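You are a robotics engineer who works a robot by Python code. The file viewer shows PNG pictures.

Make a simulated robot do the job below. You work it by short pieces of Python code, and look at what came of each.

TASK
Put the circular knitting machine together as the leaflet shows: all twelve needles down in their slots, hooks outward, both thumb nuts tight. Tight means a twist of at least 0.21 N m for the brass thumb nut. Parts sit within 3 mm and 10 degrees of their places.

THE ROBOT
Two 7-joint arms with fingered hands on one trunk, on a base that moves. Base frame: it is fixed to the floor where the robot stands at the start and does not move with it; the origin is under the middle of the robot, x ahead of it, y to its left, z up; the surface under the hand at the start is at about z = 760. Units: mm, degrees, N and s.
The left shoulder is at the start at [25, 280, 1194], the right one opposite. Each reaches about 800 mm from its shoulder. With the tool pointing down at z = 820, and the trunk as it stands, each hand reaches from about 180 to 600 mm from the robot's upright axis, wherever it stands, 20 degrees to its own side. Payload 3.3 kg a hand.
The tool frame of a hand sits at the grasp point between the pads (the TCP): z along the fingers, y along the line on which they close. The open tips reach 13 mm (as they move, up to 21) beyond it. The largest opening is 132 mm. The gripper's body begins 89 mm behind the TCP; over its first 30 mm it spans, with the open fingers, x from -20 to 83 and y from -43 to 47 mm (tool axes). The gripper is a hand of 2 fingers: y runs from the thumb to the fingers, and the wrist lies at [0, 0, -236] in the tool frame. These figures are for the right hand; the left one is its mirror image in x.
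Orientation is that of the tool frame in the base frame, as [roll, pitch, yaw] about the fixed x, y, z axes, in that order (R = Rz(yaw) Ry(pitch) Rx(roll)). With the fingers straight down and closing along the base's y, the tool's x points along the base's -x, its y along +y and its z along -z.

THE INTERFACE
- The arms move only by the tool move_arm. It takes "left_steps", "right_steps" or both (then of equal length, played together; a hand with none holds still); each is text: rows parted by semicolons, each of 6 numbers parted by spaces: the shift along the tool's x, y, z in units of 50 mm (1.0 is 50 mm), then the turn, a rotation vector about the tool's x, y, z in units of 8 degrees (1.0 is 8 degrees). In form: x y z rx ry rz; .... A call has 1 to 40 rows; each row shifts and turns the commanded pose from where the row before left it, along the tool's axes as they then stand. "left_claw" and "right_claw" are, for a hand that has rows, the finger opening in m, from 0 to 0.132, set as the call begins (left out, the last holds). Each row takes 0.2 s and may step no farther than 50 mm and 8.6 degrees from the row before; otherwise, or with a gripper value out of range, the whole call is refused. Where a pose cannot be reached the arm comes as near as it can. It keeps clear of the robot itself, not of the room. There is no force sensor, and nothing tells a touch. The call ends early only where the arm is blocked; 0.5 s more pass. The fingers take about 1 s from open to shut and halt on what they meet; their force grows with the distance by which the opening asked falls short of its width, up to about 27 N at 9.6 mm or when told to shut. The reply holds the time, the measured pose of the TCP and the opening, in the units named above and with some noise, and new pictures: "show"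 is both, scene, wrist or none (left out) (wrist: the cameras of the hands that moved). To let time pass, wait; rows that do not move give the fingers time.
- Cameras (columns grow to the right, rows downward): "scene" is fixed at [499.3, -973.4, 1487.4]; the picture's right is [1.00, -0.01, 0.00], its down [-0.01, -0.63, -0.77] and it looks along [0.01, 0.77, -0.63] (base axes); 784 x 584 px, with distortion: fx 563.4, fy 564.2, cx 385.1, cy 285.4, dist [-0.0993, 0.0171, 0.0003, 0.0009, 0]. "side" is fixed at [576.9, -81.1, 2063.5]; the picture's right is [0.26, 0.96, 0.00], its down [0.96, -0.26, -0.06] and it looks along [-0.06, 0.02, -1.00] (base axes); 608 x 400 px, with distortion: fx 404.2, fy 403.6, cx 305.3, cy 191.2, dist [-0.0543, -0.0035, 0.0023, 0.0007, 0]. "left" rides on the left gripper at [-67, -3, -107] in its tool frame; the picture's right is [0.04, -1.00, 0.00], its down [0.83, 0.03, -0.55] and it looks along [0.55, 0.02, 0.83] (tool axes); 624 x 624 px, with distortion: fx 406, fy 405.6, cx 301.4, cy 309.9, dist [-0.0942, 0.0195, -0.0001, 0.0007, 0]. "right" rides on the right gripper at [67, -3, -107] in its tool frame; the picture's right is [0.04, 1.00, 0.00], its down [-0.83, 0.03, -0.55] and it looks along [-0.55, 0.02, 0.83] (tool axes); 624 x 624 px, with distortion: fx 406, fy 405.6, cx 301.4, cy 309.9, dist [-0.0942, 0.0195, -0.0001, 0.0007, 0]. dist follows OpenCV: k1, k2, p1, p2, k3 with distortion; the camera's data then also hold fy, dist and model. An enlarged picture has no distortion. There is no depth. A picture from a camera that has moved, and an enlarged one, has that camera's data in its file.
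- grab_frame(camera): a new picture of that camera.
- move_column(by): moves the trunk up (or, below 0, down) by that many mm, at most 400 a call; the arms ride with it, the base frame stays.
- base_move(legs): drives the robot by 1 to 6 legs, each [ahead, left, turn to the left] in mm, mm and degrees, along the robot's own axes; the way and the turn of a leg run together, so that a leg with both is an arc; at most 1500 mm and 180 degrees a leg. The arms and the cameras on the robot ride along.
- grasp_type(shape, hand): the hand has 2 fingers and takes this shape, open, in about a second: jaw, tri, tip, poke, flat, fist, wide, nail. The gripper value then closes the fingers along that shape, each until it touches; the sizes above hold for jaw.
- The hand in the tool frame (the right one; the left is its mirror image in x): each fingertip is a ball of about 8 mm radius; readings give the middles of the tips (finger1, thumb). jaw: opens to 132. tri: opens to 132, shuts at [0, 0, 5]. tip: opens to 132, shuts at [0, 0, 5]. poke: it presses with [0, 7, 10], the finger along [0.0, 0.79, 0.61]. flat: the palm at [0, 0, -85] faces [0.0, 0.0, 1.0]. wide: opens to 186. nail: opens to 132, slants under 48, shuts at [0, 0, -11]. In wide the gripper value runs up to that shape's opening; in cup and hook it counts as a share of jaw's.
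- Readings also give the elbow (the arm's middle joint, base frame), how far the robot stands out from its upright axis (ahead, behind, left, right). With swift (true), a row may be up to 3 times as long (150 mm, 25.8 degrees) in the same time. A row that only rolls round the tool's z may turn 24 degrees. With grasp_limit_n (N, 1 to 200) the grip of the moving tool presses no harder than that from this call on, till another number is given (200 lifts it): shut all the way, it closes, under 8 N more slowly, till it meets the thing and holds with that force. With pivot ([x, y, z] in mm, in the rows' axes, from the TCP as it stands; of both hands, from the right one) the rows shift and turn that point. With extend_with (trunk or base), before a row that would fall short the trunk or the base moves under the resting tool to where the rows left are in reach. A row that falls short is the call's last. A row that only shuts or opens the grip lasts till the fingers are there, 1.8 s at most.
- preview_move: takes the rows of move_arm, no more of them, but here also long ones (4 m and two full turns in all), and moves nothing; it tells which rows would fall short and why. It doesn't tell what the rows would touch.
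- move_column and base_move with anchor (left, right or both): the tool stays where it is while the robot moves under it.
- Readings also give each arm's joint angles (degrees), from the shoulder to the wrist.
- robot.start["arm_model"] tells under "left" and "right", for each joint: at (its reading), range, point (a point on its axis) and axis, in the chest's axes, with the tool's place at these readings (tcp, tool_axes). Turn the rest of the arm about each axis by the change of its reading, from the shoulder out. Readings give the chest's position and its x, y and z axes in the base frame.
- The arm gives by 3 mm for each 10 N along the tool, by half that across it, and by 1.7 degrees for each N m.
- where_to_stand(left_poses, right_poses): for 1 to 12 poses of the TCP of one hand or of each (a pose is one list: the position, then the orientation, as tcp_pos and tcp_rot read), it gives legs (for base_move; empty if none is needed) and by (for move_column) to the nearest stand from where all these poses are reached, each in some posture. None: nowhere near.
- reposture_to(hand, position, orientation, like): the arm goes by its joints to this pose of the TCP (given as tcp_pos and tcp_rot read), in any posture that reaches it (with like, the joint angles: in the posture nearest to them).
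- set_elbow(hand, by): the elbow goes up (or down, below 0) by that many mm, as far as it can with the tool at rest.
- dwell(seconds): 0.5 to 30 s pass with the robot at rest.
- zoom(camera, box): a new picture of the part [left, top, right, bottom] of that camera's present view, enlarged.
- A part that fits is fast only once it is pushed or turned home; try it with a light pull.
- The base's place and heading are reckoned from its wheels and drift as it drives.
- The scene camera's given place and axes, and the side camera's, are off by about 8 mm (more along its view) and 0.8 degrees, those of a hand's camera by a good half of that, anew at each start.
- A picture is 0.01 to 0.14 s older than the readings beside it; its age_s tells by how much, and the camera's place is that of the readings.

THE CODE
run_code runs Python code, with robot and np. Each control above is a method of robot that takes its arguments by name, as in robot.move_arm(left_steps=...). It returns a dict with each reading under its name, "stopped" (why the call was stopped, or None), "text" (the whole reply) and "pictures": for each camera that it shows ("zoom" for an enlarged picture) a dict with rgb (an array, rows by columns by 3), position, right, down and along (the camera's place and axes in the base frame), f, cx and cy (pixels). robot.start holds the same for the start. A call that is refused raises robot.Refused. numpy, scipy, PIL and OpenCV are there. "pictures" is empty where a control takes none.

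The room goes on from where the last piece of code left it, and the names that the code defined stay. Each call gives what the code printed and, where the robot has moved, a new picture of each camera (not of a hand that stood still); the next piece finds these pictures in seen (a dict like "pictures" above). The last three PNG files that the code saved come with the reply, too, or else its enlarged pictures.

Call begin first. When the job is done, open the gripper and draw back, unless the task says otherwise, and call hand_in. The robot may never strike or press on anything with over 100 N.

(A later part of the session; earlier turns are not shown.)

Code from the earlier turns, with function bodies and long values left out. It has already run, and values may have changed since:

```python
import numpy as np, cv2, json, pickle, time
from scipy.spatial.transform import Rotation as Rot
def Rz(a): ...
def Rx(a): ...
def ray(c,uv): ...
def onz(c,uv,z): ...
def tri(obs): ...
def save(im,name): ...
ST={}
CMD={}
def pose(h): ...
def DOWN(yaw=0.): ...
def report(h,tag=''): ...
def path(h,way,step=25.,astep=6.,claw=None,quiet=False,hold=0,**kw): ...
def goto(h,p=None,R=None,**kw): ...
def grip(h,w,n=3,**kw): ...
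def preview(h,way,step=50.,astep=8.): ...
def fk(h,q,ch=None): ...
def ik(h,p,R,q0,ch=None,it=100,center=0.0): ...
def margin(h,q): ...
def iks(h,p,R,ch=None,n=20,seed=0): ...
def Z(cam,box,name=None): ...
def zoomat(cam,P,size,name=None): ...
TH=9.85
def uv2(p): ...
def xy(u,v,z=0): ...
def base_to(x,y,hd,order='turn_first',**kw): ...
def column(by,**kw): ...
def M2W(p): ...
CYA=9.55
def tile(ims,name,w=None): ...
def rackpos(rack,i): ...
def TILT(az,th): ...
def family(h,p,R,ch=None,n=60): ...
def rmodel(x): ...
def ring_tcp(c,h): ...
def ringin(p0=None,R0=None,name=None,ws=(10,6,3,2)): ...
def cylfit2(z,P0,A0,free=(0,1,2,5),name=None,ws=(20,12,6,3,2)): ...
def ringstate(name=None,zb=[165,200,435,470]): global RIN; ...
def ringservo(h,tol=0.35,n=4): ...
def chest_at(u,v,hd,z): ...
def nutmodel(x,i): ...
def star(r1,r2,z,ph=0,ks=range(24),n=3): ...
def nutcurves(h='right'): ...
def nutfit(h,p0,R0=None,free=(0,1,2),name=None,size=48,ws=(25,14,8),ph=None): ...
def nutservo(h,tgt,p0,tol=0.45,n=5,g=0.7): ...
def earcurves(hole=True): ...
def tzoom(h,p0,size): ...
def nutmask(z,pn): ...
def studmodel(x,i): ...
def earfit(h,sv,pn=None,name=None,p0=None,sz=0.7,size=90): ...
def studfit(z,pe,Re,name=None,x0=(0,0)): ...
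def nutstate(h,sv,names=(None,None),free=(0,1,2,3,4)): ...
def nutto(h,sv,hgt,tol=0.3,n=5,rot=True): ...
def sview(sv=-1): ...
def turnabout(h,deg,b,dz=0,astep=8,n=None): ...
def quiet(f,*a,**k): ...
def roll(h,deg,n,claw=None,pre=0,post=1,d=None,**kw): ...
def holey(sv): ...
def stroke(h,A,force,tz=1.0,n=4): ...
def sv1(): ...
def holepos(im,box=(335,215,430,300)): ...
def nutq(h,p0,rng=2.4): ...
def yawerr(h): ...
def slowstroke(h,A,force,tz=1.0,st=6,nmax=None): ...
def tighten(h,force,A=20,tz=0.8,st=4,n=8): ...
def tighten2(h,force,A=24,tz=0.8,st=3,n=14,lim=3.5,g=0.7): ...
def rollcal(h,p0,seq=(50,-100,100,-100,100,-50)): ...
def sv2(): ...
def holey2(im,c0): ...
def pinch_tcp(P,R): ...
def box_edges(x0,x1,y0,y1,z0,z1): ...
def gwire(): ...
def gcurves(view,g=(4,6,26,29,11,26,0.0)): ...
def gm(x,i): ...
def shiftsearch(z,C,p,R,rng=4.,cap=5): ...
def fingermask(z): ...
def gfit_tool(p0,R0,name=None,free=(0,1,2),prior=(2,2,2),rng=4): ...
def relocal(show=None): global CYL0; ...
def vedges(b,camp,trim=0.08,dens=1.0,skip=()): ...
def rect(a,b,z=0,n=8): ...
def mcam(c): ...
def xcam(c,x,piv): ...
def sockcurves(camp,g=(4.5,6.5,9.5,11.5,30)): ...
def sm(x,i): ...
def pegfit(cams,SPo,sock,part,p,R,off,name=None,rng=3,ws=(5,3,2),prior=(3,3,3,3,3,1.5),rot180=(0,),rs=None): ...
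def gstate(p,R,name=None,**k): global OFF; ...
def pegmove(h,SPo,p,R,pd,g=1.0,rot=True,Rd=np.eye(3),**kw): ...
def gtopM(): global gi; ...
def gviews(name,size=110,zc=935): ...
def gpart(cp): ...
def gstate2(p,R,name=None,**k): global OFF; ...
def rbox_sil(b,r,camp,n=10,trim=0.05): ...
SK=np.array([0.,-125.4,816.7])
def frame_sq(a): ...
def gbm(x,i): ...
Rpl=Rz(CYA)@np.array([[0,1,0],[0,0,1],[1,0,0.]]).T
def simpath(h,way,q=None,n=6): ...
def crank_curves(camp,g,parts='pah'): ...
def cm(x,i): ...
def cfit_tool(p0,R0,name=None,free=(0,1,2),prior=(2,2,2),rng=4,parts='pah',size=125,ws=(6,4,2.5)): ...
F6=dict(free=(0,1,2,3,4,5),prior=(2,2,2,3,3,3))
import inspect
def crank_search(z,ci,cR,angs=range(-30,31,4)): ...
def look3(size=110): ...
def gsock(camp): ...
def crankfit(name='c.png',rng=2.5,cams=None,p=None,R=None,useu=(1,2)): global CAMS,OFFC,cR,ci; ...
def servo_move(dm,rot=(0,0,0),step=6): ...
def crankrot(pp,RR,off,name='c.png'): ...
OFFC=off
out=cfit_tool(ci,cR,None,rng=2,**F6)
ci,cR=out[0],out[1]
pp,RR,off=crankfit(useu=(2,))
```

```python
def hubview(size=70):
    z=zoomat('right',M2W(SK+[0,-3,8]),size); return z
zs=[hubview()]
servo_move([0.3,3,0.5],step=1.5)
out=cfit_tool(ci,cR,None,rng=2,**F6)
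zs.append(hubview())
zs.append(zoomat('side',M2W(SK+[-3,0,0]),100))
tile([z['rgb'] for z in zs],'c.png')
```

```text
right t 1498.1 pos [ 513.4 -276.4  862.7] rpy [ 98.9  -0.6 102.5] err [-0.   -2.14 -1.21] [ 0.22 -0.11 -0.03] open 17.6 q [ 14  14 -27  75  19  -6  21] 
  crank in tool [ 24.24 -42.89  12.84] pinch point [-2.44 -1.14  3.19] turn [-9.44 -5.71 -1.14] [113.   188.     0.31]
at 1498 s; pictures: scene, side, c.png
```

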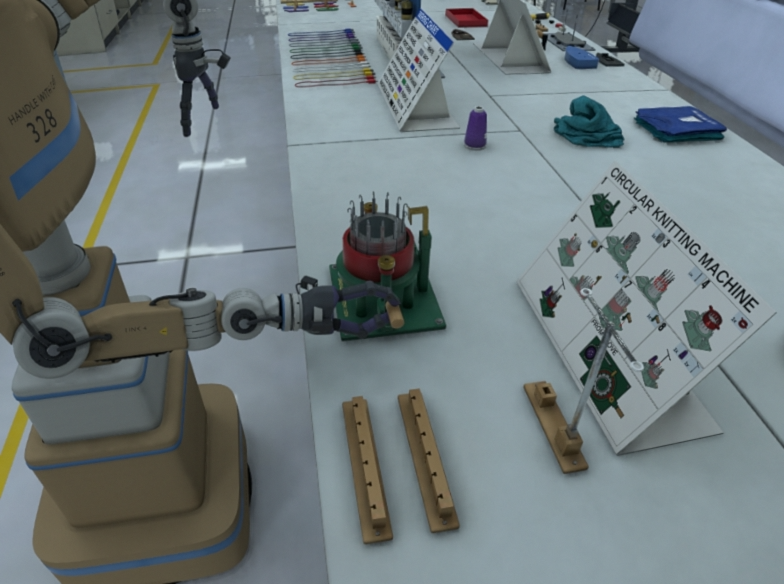

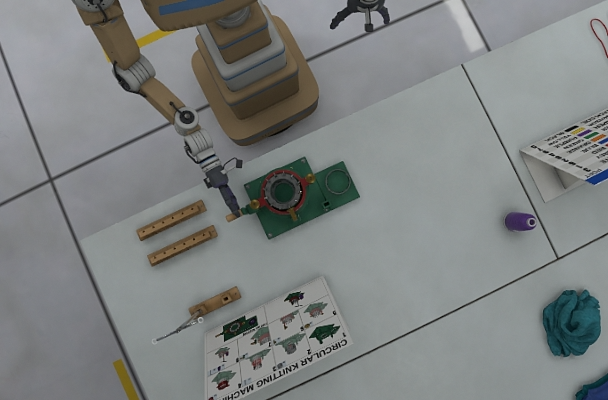

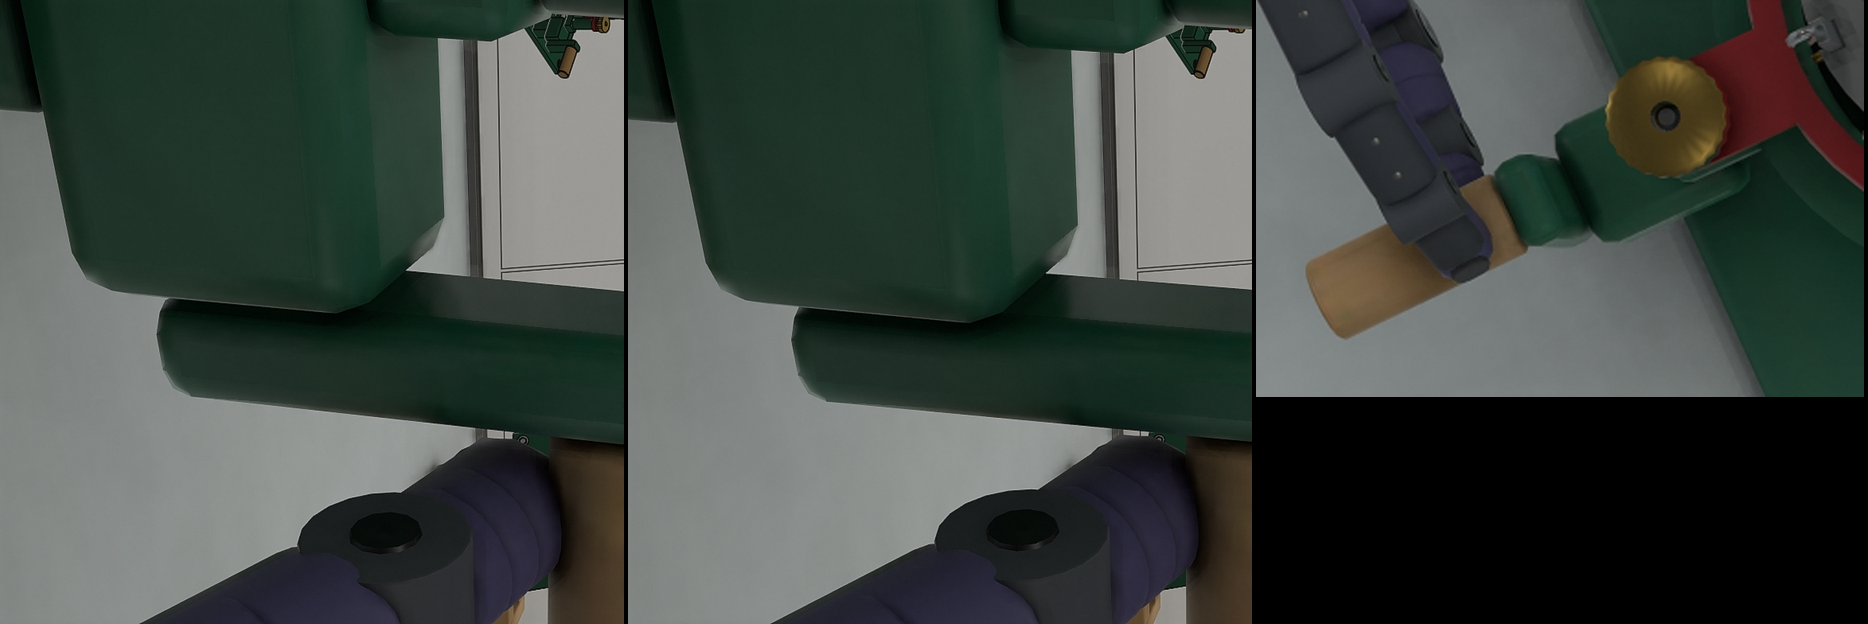

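```python
ci,cR=out[0],out[1]
zs=[]
servo_move([0,2,0],step=1)
out=cfit_tool(ci,cR,None,rng=2,**F6); zs.append(hubview())
servo_move([0,-4,0],step=1.5)
out=cfit_tool(out[0],out[1],None,rng=2,**F6); zs.append(hubview())
servo_move([0,-2.5,0],step=1.5)
out=cfit_tool(out[0],out[1],None,rng=2,**F6); zs.append(hubview())
tile([z['rgb'] for z in zs],'c.png')
```

```text
right t 1498.7 pos [ 513.2 -276.4  862.4] rpy [ 98.6  -0.6 102.4] err [ 0.13 -4.11 -1.51] [ 0.29 -0.4  -0.14] open 17.6 q [ 14  13 -27  74  19  -6  21] 
  crank in tool [ 24.17 -42.73  12.73] pinch point [-2.87 -1.07  3.68] turn [-8.62 -5.69 -0.7 ] [116.   188.     0.49]
 right t 1499.5 pos [ 511.5 -276.5  863.1] rpy [ 98.7  -0.7 102.5] err [-2.23 -0.27 -0.81] [ 0.36 -0.28 -0.04] open 17.6 q [ 14  14 -27  75  19  -7  21] 
  crank in tool [ 24.32 -42.75  12.96] pinch point [-2.73 -1.13  3.79] turn [-8.67 -5.87 -0.65] [115.   188.     0.35]
 right t 1500.0 pos [ 511.6 -276.7  863.1] rpy [ 98.8  -0.6 102.6] err [-2.55  2.   -0.81] [ 0.24 -0.21  0.06] open 17.6 q [ 14  14 -27  75  19  -6  21] 
  crank in tool [ 24.65 -42.6   12.99] pinch point [-2.66 -1.16  3.75] turn [-8.64 -6.04 -0.28] [119.  188.    0.4]
at 1500 s; pictures: scene, side, c.png
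```

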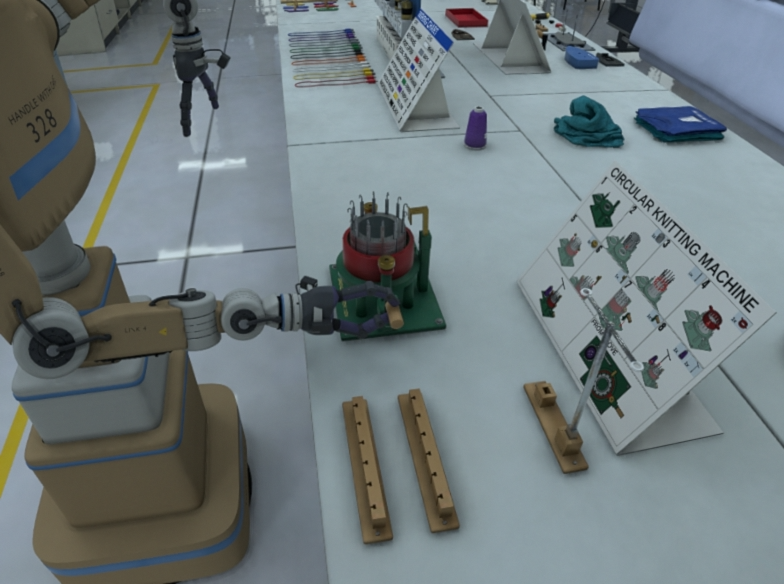

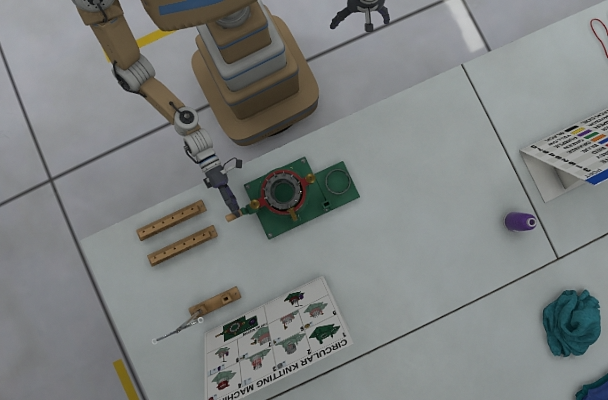

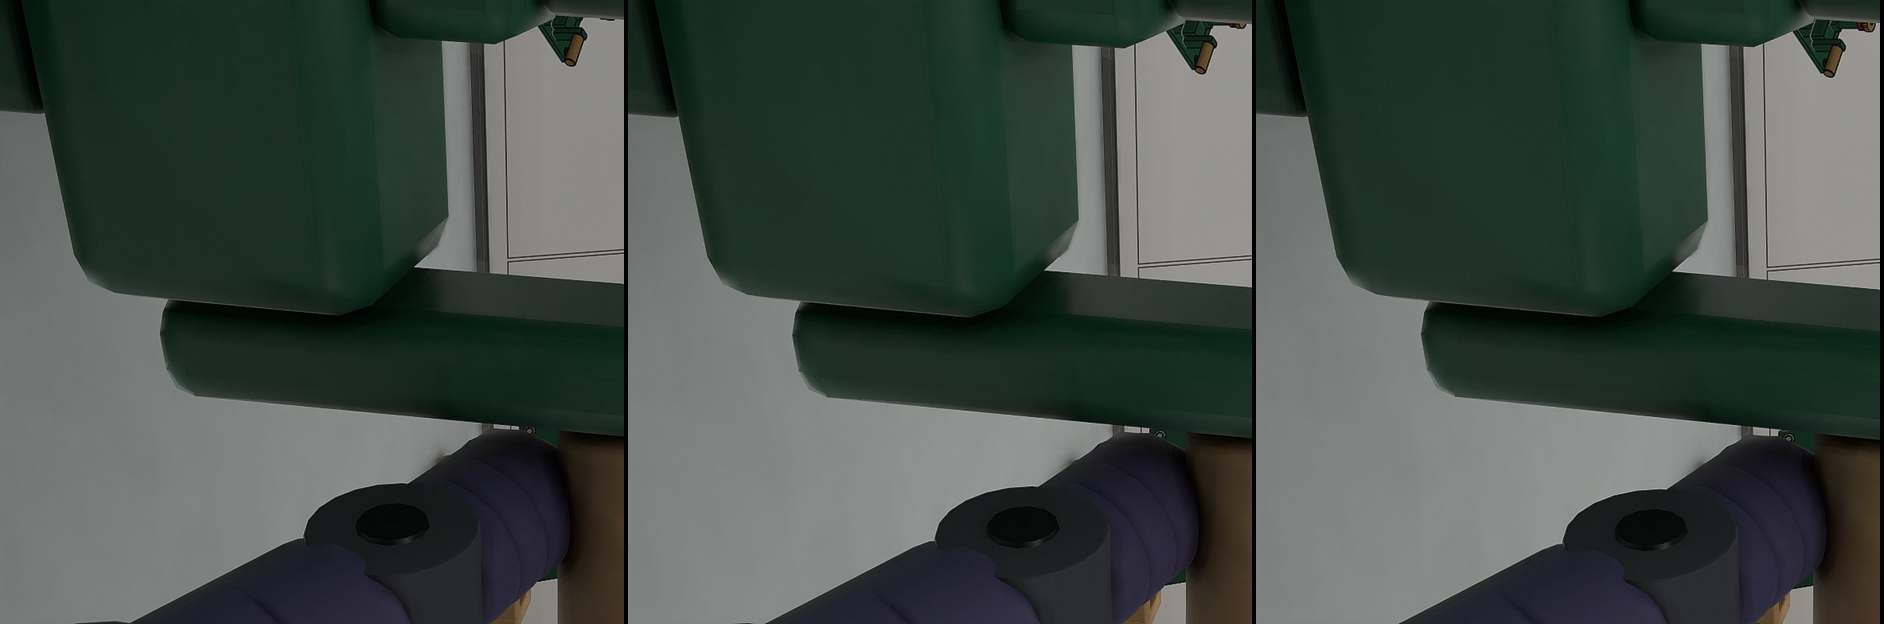

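```python
servo_move([-1,3,-0.6],step=1.5)
grip('right',42,n=5)
zs=[hubview(110)]
p,R=CMD['right']
goto('right',p+Rz(CYA)@np.array([-45,-3,4.]),R,step=8)
zs.append(zoomat('right',M2W(SK+[0,-10,20]),130))
zs.append(zoomat('scene',M2W(SK+[0,-10,20]),150))
tile([z['rgb'][:,:620] for z in zs],'c.png')
```

```text
right t 1501.0 pos [ 511.5 -276.6  863.2] rpy [ 98.8  -0.6 102.5] err [-1.16 -0.7  -0.11] [ 0.24 -0.21 -0.04] open 17.6 q [ 14  14 -27  75  19  -6  21] 
 right t 1503.0 pos [ 513.3 -275.8  863.7] rpy [ 98.9  -0.7 102.5] err [0.64 0.1  0.39] [ 0.32 -0.09 -0.03] open 42.7 q [ 14  14 -27  75  19  -7  21] 
 right t 1504.6 pos [ 468.  -285.9  867.6] rpy [ 98.9  -0.7 102.5] err [-0.78  0.43  0.29] [ 0.32 -0.09 -0.03] open 42.7 q [  6  16 -27  87  22 -10  19]
at 1505 s; pictures: scene, right, side, c.png
```

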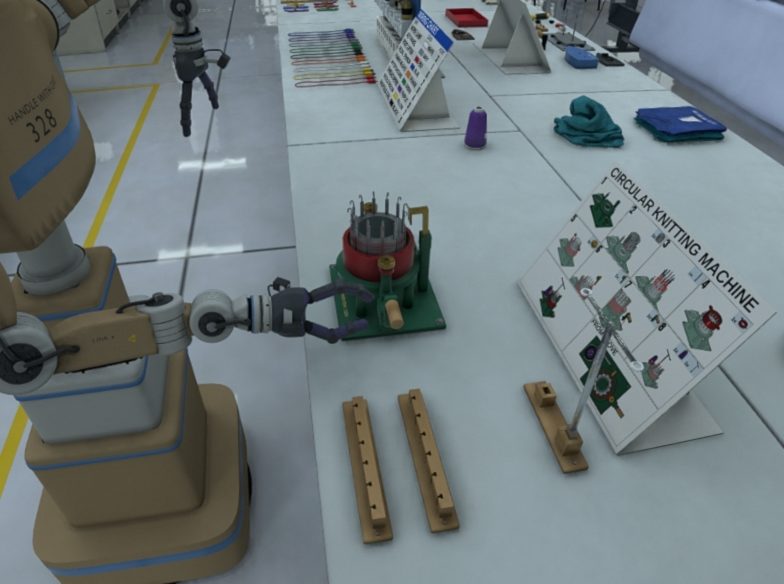

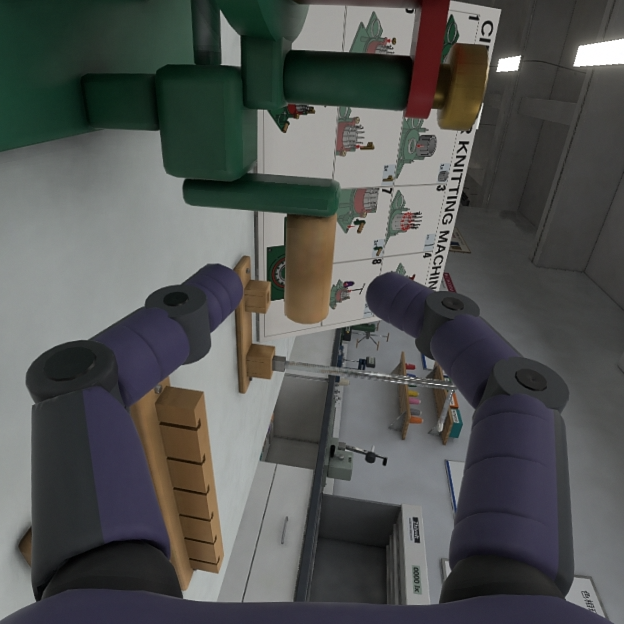

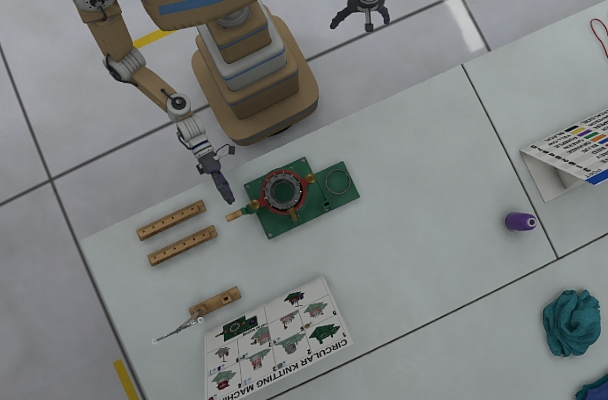

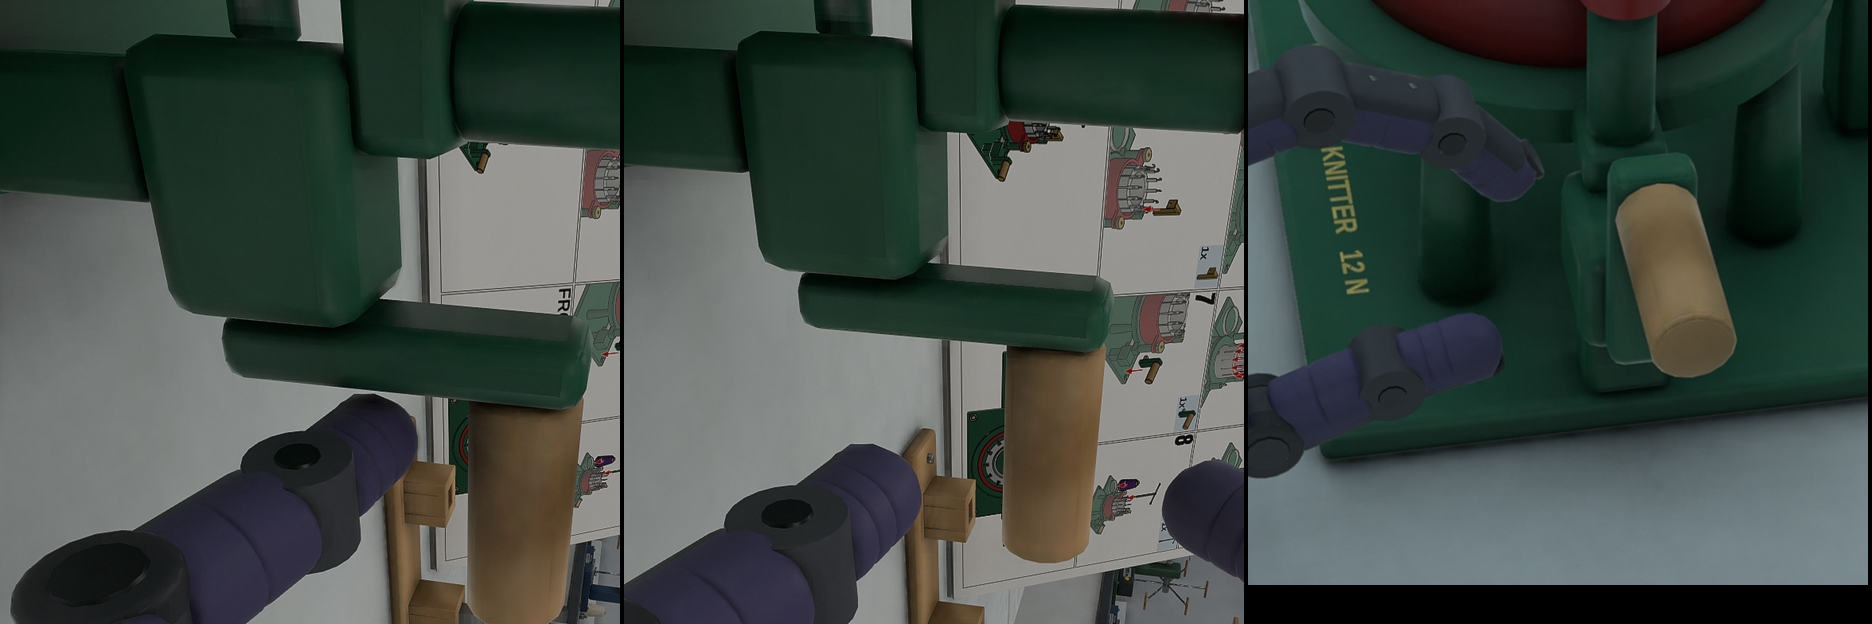

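```python
p,R=CMD['right']
goto('right',p+Rz(CYA)@np.array([-10,-40,30.]),R,step=15)
goto('right',M2W([20,-230,1010]),Rpl@Rx(12),step=20,claw=120)
```

```text
right t 1505.8 pos [ 463.5 -329.   896.6] rpy [ 98.9  -0.7 102.5] err [-2.06 -1.57 -0.71] [ 0.32 -0.09 -0.03] open 42.7 q [  2  25 -25  96  19 -15  24] 
 right t 1507.8 pos [ 549.4 -353.7 1008.9] rpy [101.8  -0.2  99.6] err [-1.27 -1.61 -1.1 ] [ 0.23 -0.16  0.05] open 119.4 q [ 20  29 -18  99   3 -36  32]
at 1508 s; pictures: scene, right, side
```

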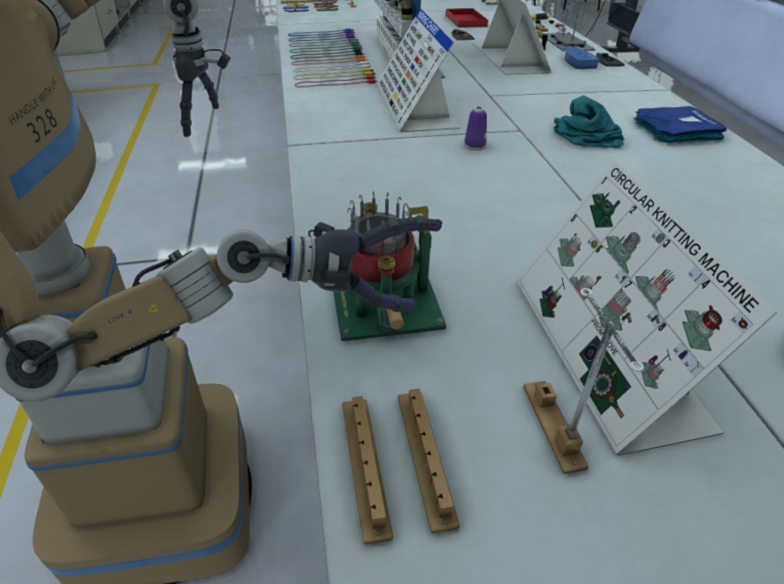

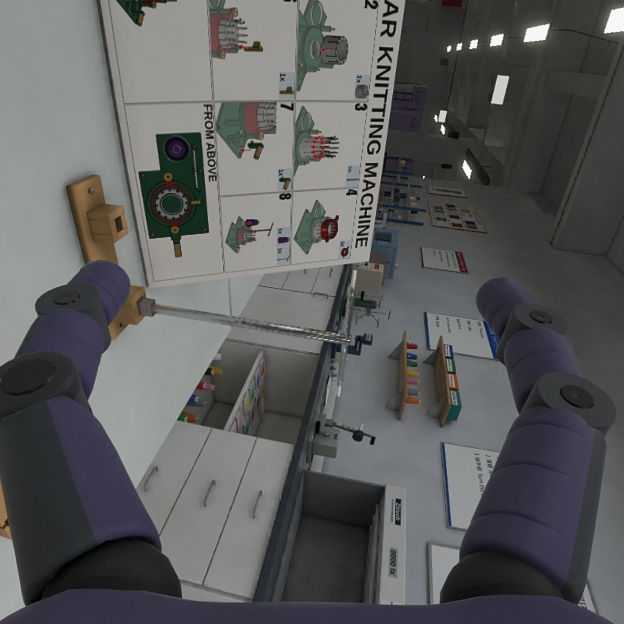

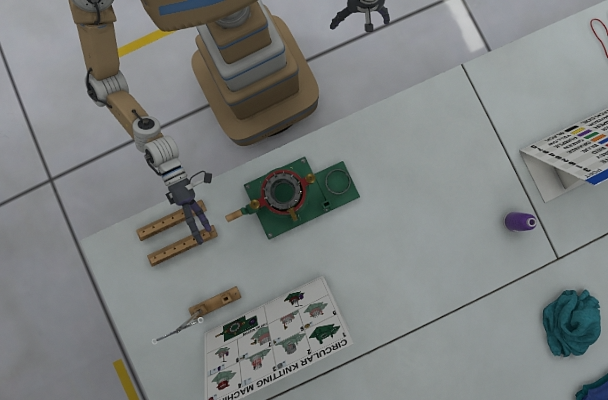

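```python
z1=Z('right',[205,185,305,285]); z2=Z('right',[110,120,260,270]); z3=Z('right',[95,190,375,470])
tile([np.rot90(z['rgb'],1) for z in (z1,z2,z3)],'c.png')
```

```text
at 1508 s; pictures: c.png
```

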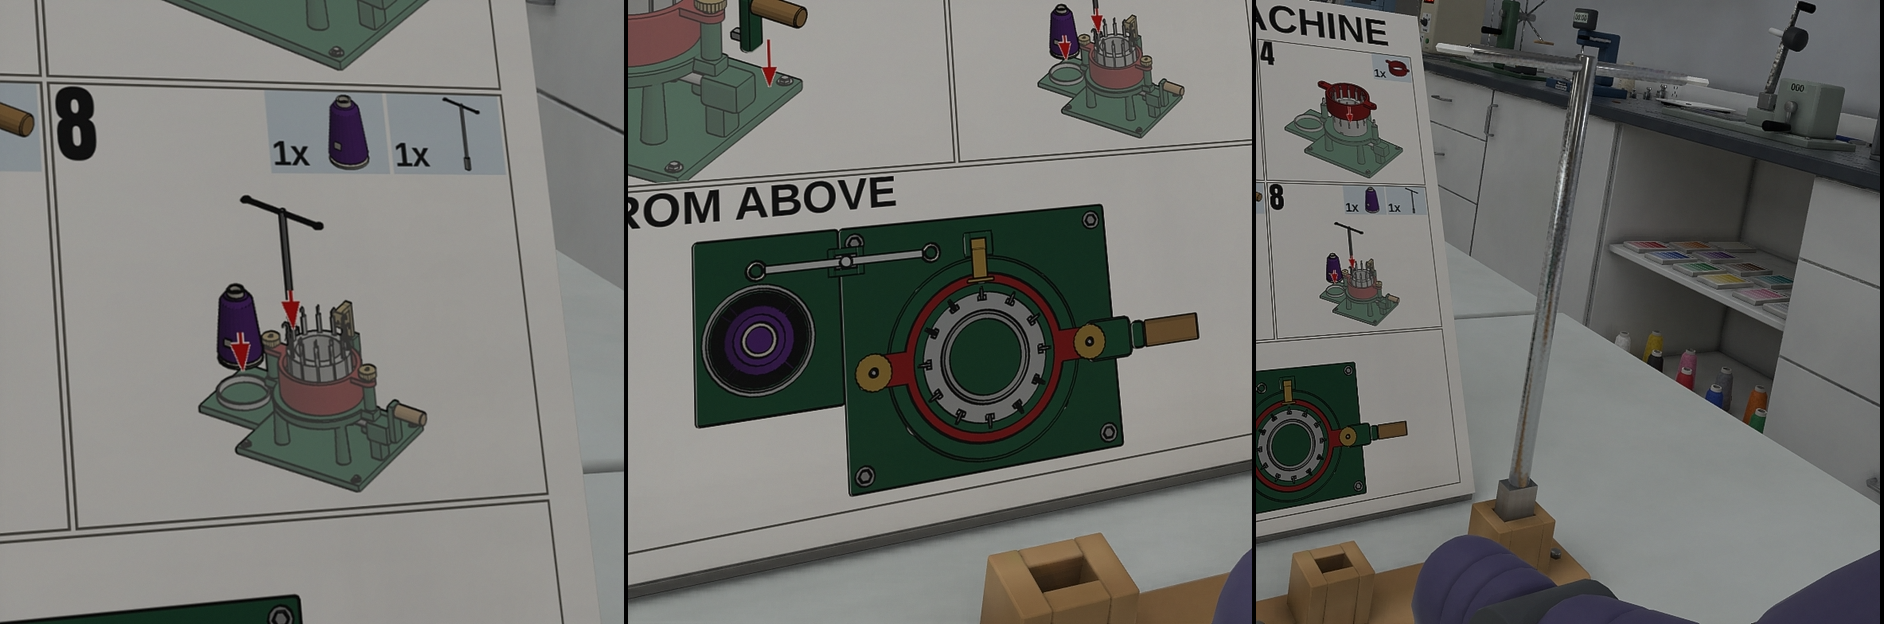

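```python
print(TILT(0,30).round(2), DOWN(0).round(2))
zs=[]
P=xy(880,406,820)
a=zoomat('scene',P,260); b=zoomat('side',P,420); c=zoomat('side',M2W([40,140,780]),220)
tile([a['rgb'],b['rgb'],c['rgb']][:2],'c.png'); save(c['rgb'],'d.png')
```

```text
[[ 0.87 -0.    0.5 ]
 [-0.   -1.   -0.  ]
 [ 0.5  -0.   -0.87]] [[-1.  0.  0.]
 [ 0.  1.  0.]
 [ 0.  0. -1.]]
at 1508 s; pictures: c.png, d.png
```

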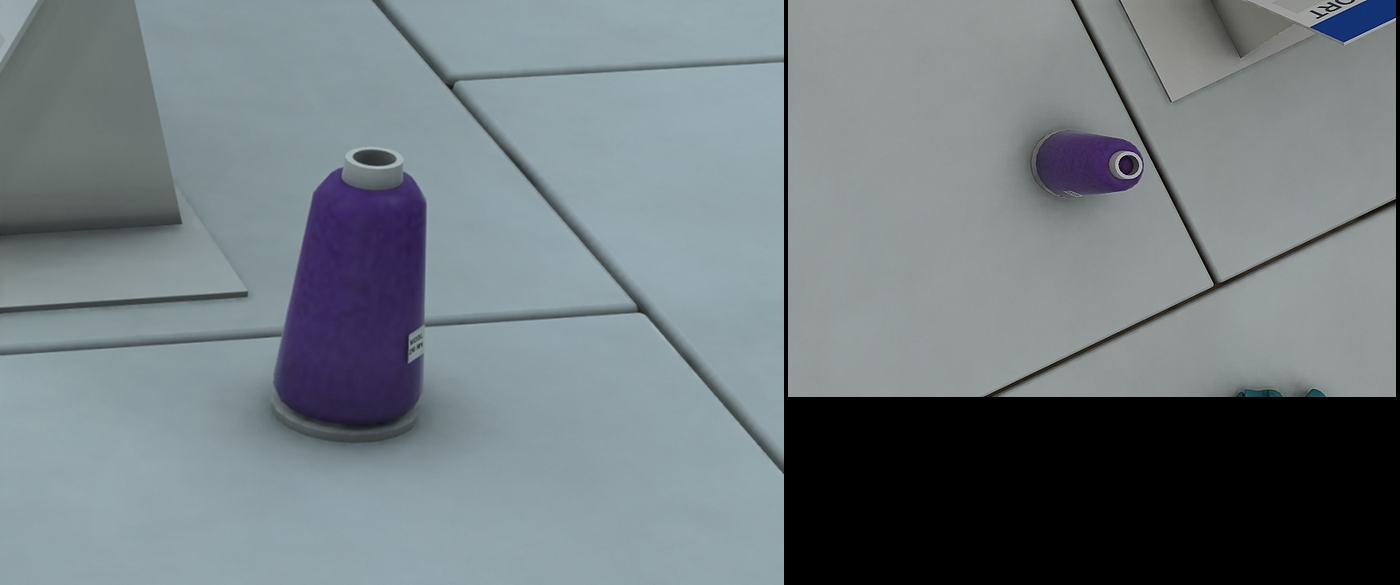

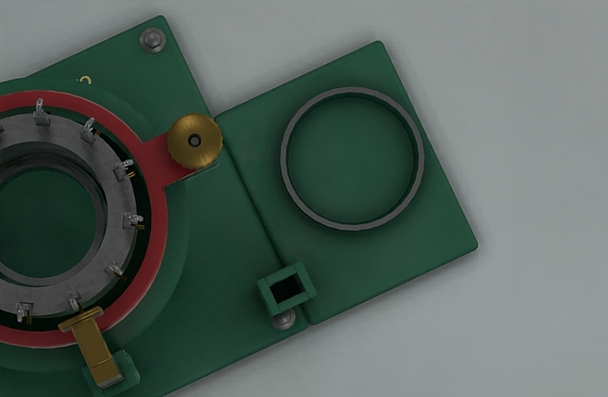

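```python
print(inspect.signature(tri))
def tri2(obs):
    A=np.zeros((3,3)); b=np.zeros(3)
    for c_,uv in obs:
        o,v=ray(c_,np.array(uv,float)); M=np.eye(3)-np.outer(v,v); A+=M; b+=M@o
    return np.linalg.solve(A,b)
top=tri2([(a,(374,157)),(b,(1126-788,165))]); print('top',top,uv2(top))
print('base',uv2(onz(a,np.array([345,408.]),762)),uv2(onz(b,np.array([1064-788,163.]),762)))
print('chart foot',uv2(onz(b,np.array([1172-788,101.]),760)),uv2(onz(a,np.array([247,295.]),760)),'top corner',uv2(onz(b,np.array([1346-788,43.]),990)))
mc=mcam(c)
for uv in [(352,158),(281,158),(424,158),(287,290),(195,141)]: print(uv,onz(mc,np.array(uv,float),778 if uv[1] in (158,) else (804 if uv[0]==287 else 917))-OFFC[2])
for u0,v0,hd,chz in [(160,100,88,1200),(120,110,88,1280),(120,110,100,1280),(140,110,95,1240)]:
  for az,th in [(30,0),(30,15),(30,25),(45,25),(30,35)]:
    R=TILT(TH+az,th)@Rz(180)
    s=iks('right',xy(880,406,855),R,ch=chest_at(u0,v0,hd,chz),n=8)
    print(u0,v0,hd,chz,az,th,s[:1])
```

```text
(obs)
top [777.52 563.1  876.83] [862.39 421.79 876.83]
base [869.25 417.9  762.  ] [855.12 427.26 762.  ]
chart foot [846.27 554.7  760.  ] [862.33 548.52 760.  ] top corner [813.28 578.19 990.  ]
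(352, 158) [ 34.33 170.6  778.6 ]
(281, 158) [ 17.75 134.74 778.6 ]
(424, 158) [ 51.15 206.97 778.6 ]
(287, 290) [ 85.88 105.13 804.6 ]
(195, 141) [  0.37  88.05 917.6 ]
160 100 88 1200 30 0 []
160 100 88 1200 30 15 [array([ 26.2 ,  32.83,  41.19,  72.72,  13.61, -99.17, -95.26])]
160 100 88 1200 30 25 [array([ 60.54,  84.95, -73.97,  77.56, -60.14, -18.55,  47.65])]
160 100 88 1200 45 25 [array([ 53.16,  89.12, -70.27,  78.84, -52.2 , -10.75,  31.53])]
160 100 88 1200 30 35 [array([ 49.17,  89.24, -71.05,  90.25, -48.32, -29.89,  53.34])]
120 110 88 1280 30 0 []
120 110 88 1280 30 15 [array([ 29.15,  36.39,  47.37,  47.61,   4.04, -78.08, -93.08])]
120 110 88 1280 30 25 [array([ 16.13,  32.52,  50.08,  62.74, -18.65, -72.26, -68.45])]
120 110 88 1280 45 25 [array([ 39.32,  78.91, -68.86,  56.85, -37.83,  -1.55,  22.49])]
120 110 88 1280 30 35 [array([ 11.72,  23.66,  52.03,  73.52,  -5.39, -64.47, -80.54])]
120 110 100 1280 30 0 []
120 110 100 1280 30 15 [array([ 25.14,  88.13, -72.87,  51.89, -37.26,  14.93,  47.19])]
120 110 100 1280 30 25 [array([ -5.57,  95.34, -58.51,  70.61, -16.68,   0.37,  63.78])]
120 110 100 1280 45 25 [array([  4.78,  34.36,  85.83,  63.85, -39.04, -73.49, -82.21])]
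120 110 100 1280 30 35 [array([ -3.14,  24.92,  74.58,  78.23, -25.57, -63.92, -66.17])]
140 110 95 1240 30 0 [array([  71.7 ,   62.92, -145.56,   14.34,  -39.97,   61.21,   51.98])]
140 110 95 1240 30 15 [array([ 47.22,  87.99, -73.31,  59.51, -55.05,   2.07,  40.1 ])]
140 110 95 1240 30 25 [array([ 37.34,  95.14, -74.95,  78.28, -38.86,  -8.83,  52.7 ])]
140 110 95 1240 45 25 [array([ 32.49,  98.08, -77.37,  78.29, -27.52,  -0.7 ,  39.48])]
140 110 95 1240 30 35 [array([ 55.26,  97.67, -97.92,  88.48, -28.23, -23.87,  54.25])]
at 1508 s; pictures: none, as the robot has not moved
```

```python
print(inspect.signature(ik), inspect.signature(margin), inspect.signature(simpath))
print([j['range'] for j in robot.start['arm_model']['left']['joints']] if 'joints' in robot.start['arm_model']['left'] else robot.start['arm_model']['left'])
CUP=np.array([34.3,170.8,770.])
ql=np.array(ST['left_joint angles'])
def track(h,q0,ch,p,R,n=12):
    p0,R0=fk(h,q0,ch); q=np.array(q0,float); rv=Rot.from_matrix(R@R0.T).as_rotvec()
    for s in np.linspace(0,1,n+1)[1:]:
        r=ik(h,p0+(p-p0)*s,Rot.from_rotvec(rv*s).as_matrix()@R0,q,ch); q=r[0]
    return r
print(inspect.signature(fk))
```

```text
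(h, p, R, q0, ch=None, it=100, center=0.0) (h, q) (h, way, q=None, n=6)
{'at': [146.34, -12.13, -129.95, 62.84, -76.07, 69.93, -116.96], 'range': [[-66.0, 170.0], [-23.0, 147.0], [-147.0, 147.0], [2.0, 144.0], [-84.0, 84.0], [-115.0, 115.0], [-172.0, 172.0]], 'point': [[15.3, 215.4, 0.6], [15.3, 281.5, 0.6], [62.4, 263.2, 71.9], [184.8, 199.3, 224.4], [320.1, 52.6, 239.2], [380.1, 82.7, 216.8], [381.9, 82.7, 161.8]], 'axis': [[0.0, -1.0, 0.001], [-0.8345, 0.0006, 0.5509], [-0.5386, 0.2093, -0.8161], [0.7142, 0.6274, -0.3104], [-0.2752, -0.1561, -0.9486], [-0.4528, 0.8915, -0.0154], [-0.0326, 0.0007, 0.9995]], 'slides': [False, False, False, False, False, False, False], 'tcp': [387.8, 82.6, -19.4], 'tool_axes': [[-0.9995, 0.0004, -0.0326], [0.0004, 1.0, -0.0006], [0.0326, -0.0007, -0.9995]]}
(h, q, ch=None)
at 1508 s; pictures: none, as the robot has not moved
```

```python
LT=lambda az,th: TILT(CYA+az,th)@Rz(180)
for (u0,v0,hd,chz) in [(100,130,-40,1300),(110,130,-30,1280),(110,150,-45,1320)]:
  for az,th in [(10,45),(0,40),(0,50)]:
    ch=chest_at(u0,v0,hd,chz)
    r=track('left',ql,ch,xy(875,412,852),LT(az,th))
    print('pick',u0,v0,hd,chz,az,th,np.round(r[0]),[np.round(x,2) for x in r[1:]],margin('left',r[0]))
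for (u0,v0,hd,chz) in [(92,-302,0,1340),(40,-302,0,1340),(40,-200,0,1300),(40,-100,-20,1300),(40,0,-40,1300),(80,130,-40,1300)]:
  for az,th in [(-45,45),(-60,45)]:
    ch=chest_at(u0,v0,hd,chz)
    r=track('left',ql,ch,M2W(CUP+[0,0,92]),LT(az,th))
    print('place',u0,v0,hd,chz,az,th,np.round(r[0]),[np.round(x,2) for x in r[1:]],margin('left',r[0]))
```

```text
pick 100 130 -40 1300 10 45 [  69.   65. -125.   65.  -12.  -26. -125.] [np.float64(0.0), np.float64(0.0)] [101.5   81.83  22.1   62.75  72.45  88.58  46.95]
pick 100 130 -40 1300 0 40 [  69.   68. -125.   62.   -8.  -13. -135.] [np.float64(0.0), np.float64(0.0)] [100.76  79.06  21.51  59.77  75.82 101.87  36.56]
pick 100 130 -40 1300 0 50 [  65.   67. -130.   65.    7.  -25. -135.] [np.float64(0.0), np.float64(0.0)] [105.34  79.62  16.91  63.31  77.38  89.78  37.36]
pick 110 130 -30 1280 10 45 [  71.   53. -116.   59.  -19.  -25. -132.] [np.float64(0.0), np.float64(0.0)] [99.16 76.06 30.95 56.69 64.6  89.66 39.6 ]
pick 110 130 -30 1280 0 40 [  71.   56. -115.   56.  -18.  -12. -143.] [np.float64(0.0), np.float64(0.0)] [ 98.6   78.57  31.73  53.59  65.9  102.8   28.71]
pick 110 130 -30 1280 0 50 [  67.   58. -118.   62.   -3.  -24. -144.] [np.float64(0.0), np.float64(0.0)] [103.13  80.71  29.16  59.98  80.97  91.49  27.77]
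pick 110 150 -45 1320 10 45 [  67.   68. -131.   69.   -8.  -31. -118.] [np.float64(0.0), np.float64(0.0)] [103.36  78.89  16.12  67.41  76.36  84.1   53.55]
pick 110 150 -45 1320 0 40 [  68.   71. -133.   67.   -2.  -18. -129.] [np.float64(0.0), np.float64(0.0)] [102.    75.64  14.04  65.16  81.74  96.86  42.86]
pick 110 150 -45 1320 0 50 [  63.   69. -138.   69.   12.  -31. -128.] [np.float64(0.0), np.float64(0.0)] [107.25  78.13   9.25  66.83  72.27  84.02  44.1 ]
place 92 -302 0 1340 -45 45 [  78.   45. -147.   93.   28.   -7. -172.] [np.float64(67.55), np.float64(18.02)] [ 91.84  67.73   0.    50.8   56.04 107.8    0.  ]
place 92 -302 0 1340 -60 45 [  80.   42. -147.   83.   28.   12. -172.] [np.float64(94.99), np.float64(21.02)] [ 89.92  65.45   0.    60.92  55.89 103.03   0.  ]
place 40 -302 0 1340 -45 45 [  78.   39. -147.   82.   25.   -2. -172.] [np.float64(40.7), np.float64(9.73)] [ 92.38  62.25   0.    62.26  59.42 112.77   0.  ]
place 40 -302 0 1340 -60 45 [  77.   36. -147.   69.   28.   17. -172.] [np.float64(64.69), np.float64(13.34)] [93.08 59.45  0.   66.93 55.92 97.65  0.  ]
place 40 -200 0 1300 -45 45 [  85.   30. -147.   95.   16.  -18. -172.] [np.float64(10.67), np.float64(2.52)] [85.41 52.72  0.   49.08 68.23 96.58  0.  ]
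place 40 -200 0 1300 -60 45 [  86.   29. -147.   86.   19.    1. -172.] [np.float64(45.94), np.float64(9.94)] [ 83.99  51.71   0.    58.17  65.18 113.7    0.  ]
place 40 -100 -20 1300 -45 45 [  80.   38. -147.  111.   24.  -43. -172.] [np.float64(17.71), np.float64(4.84)] [89.71 61.25  0.   32.63 60.02 71.52  0.  ]
place 40 -100 -20 1300 -60 45 [  84.   42. -147.  107.   23.  -24. -172.] [np.float64(46.17), np.float64(13.4)] [85.85 64.57  0.   37.47 61.4  91.48  0.  ]
place 40 0 -40 1300 -45 45 [  74.   40. -147.  119.   43.  -63. -172.] [np.float64(44.59), np.float64(11.97)] [95.61 62.86  0.   25.12 40.77 52.06  0.  ]
place 40 0 -40 1300 -60 45 [  77.   49. -147.  117.   35.  -43. -172.] [np.float64(48.52), np.float64(17.97)] [92.5  71.55  0.   27.02 48.7  72.22  0.  ]
place 80 130 -40 1300 -45 45 [  74.   17. -125.  104.  -34.  -67. -117.] [np.float64(0.0), np.float64(0.0)] [96.32 40.07 22.48 40.19 50.15 48.14 54.67]
place 80 130 -40 1300 -60 45 [  66.   33. -120.  107.    2.  -55. -171.] [np.float64(0.0), np.float64(0.0)] [104.32  55.76  26.98  37.29  81.97  60.01   1.03]
at 1508 s; pictures: none, as the robot has not moved
```

```python
column(85)
way=[(xy(330,-420,1150),Rpl@Rx(15))]
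simpath('right',way); print(preview('right',way))
ch=chest_at(100,130,-40,1320)
q=ql.copy()
for nm,p,R in [('pre',xy(640,380,1060),LT(-10,35)),('above',xy(840,405,960),LT(10,42)),('pick',xy(875,412,852),LT(10,42)),('lift',xy(860,410,1000),LT(10,42)),('mid',xy(620,200,1000),LT(-20,42)),('abv',M2W(CUP+[0,0,200]),LT(-45,42)),('place',M2W(CUP+[0,0,92]),LT(-45,42))]:
    r=track('left',q,ch,p,R); q=r[0]; print(nm,np.round(q),np.round(r[1:],2),margin('left',q).min().round())
```

```text
chest [-122.5, -134.9, 1317.3] None
    [ 330. -420. 1150.] [ -1  26  -2 139  -5 -62  31] 0.0 elbow [ -96. -518. 1057.]
every row is in reach
right fingertips at the last pose, as now bent (base frame): [[418.0, -353.0, 1215.0], [384.0, -359.0, 1083.0]]
pre [  70.  115.  -79.  144.  -59.  -31. -126.] [0. 0.] 0.0
above [  65.   83.  -93.   90.  -34.  -36. -134.] [0. 0.] 38.0
pick [  53.   64. -100.   58.  -15.  -23. -136.] [0. 0.] 36.0
lift [  71.   84.  -90.   87.  -42.  -33. -136.] [0. 0.] 36.0
mid [  99.   47. -134.  142.  -84.  -63.  -56.] [0.01 0.  ] 0.0
abv [  95.    2. -127.  118.  -70.  -51.  -67.] [0. 0.] 14.0
place [  82.   -0. -141.  100.  -43.  -58.  -87.] [0. 0.] 6.0
at 1509 s; pictures: scene, right, left, side
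```

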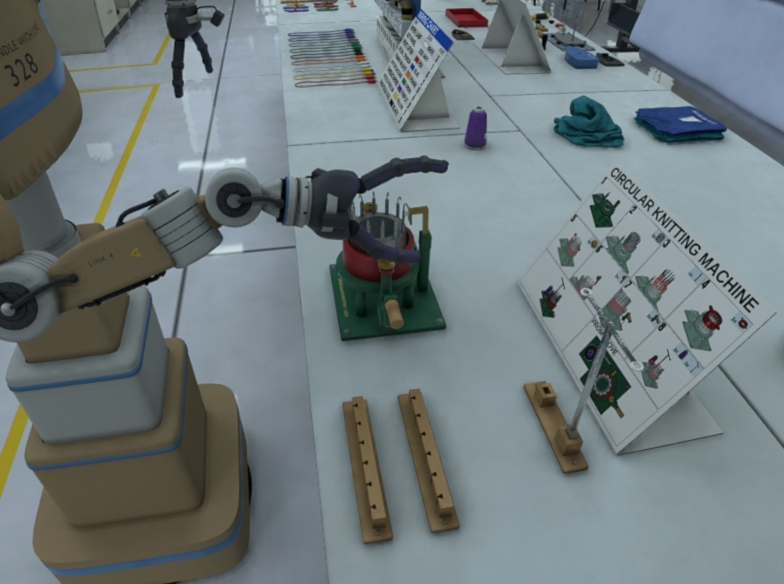

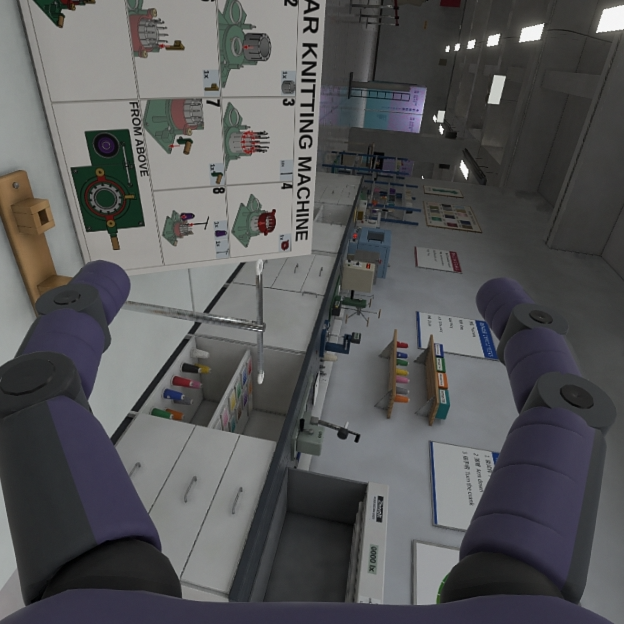

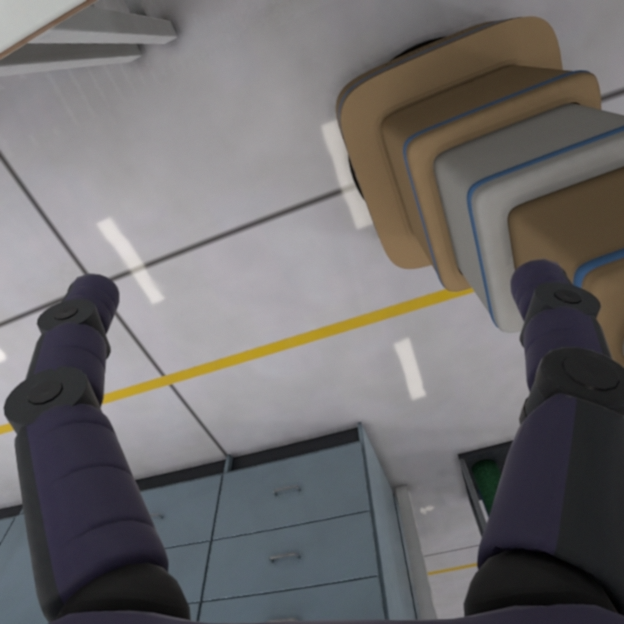

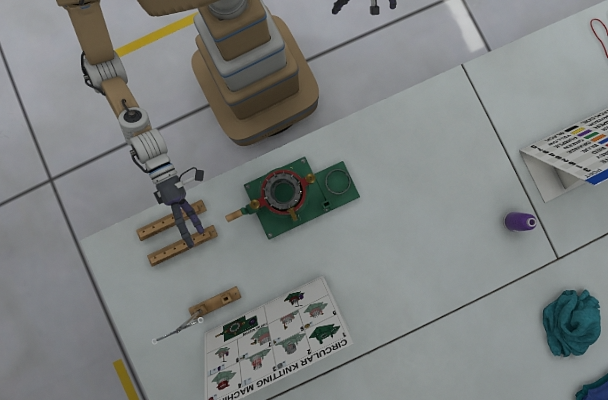

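```python
path('right',[(xy(370,-420,1140),Rpl@Rx(15))],claw=60)
b=xy(90,130); base_to(b[0],b[1],TH-40,order='turn_first')
report('left'); print(uv2(pose('left')[0]))
```

```text
right t 1510.9 pos [ 434.3 -349.4 1140.1] rpy [104.7  -0.2  99.7] err [-2.09  1.11  0.1 ] [ 0.25 -0.26  0.15] open 62.7 q [  5  23  -5 131  -3 -59  27] 
base [70.8, 145.0, -30.1] None [537.0, 297.0, 544.0, 456.0]
 left t 1515.7 pos [ 469.7  245.2 1081.8] rpy [180.    0.2 128.5] err [0. 0. 0.] [0. 0. 0.] open 131.6 q [ 115   48 -102  133  -84   16 -118] 
[ 504.72  161.23 1081.8 ]
at 1516 s; pictures: scene, right, left, side
```

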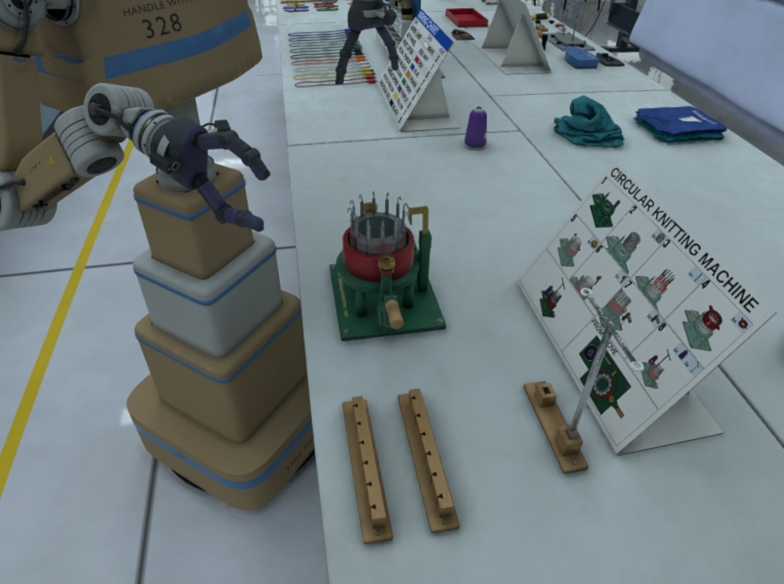

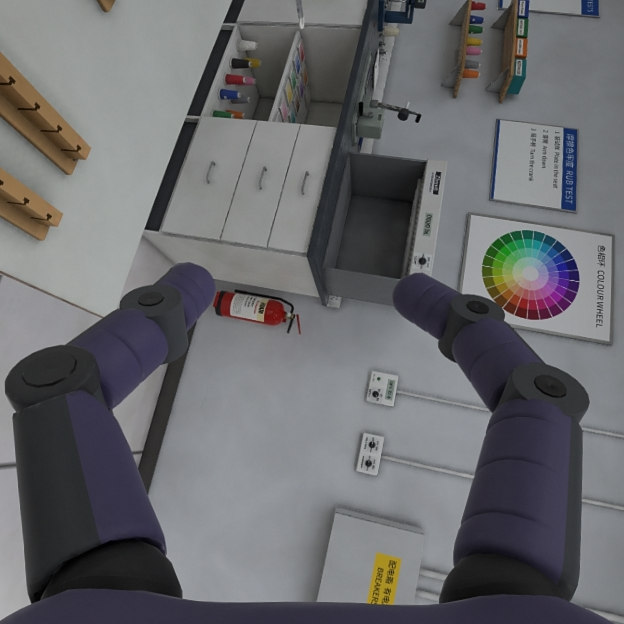

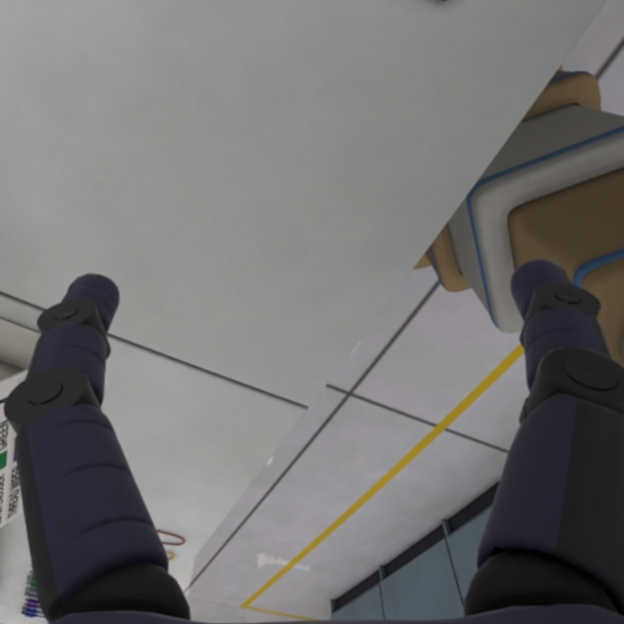

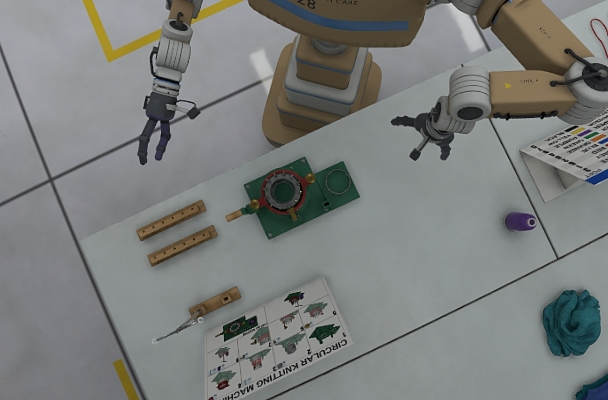

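```python
way=[(xy(680,260,1060),LT(-25,20)),(xy(820,380,1010),LT(5,40))]
simpath('left',way); t=preview('left',way); print(t)
if 'every row' in t: path('left',way,step=25,astep=6)
print(uv2(ST['left_elbow']))
```

```text
[ 680.  260. 1060.] [ 115   78 -110  118  -79  -10 -127] 0.0 elbow [ 530.  496. 1344.]
    [ 820.  380. 1010.] [ 103   85 -119   97  -47  -33 -132] 0.0 elbow [ 512.  523. 1314.]
every row is in reach
left fingertips at the last pose, as now bent (base frame): [[728.0, 587.0, 1007.0], [765.0, 443.0, 1007.0]]
 left t 1520.1 pos [ 746.   515.2 1010. ] rpy [ 180.    40.1 -165.7] err [3.09 0.52 0.  ] [ 0.02 -0.1  -0.25] open 131.6 q [ 112   86 -129   98  -48  -33 -132] 
[ 508.29  521.43 1315.  ]
at 1520 s; pictures: scene, left, side
```

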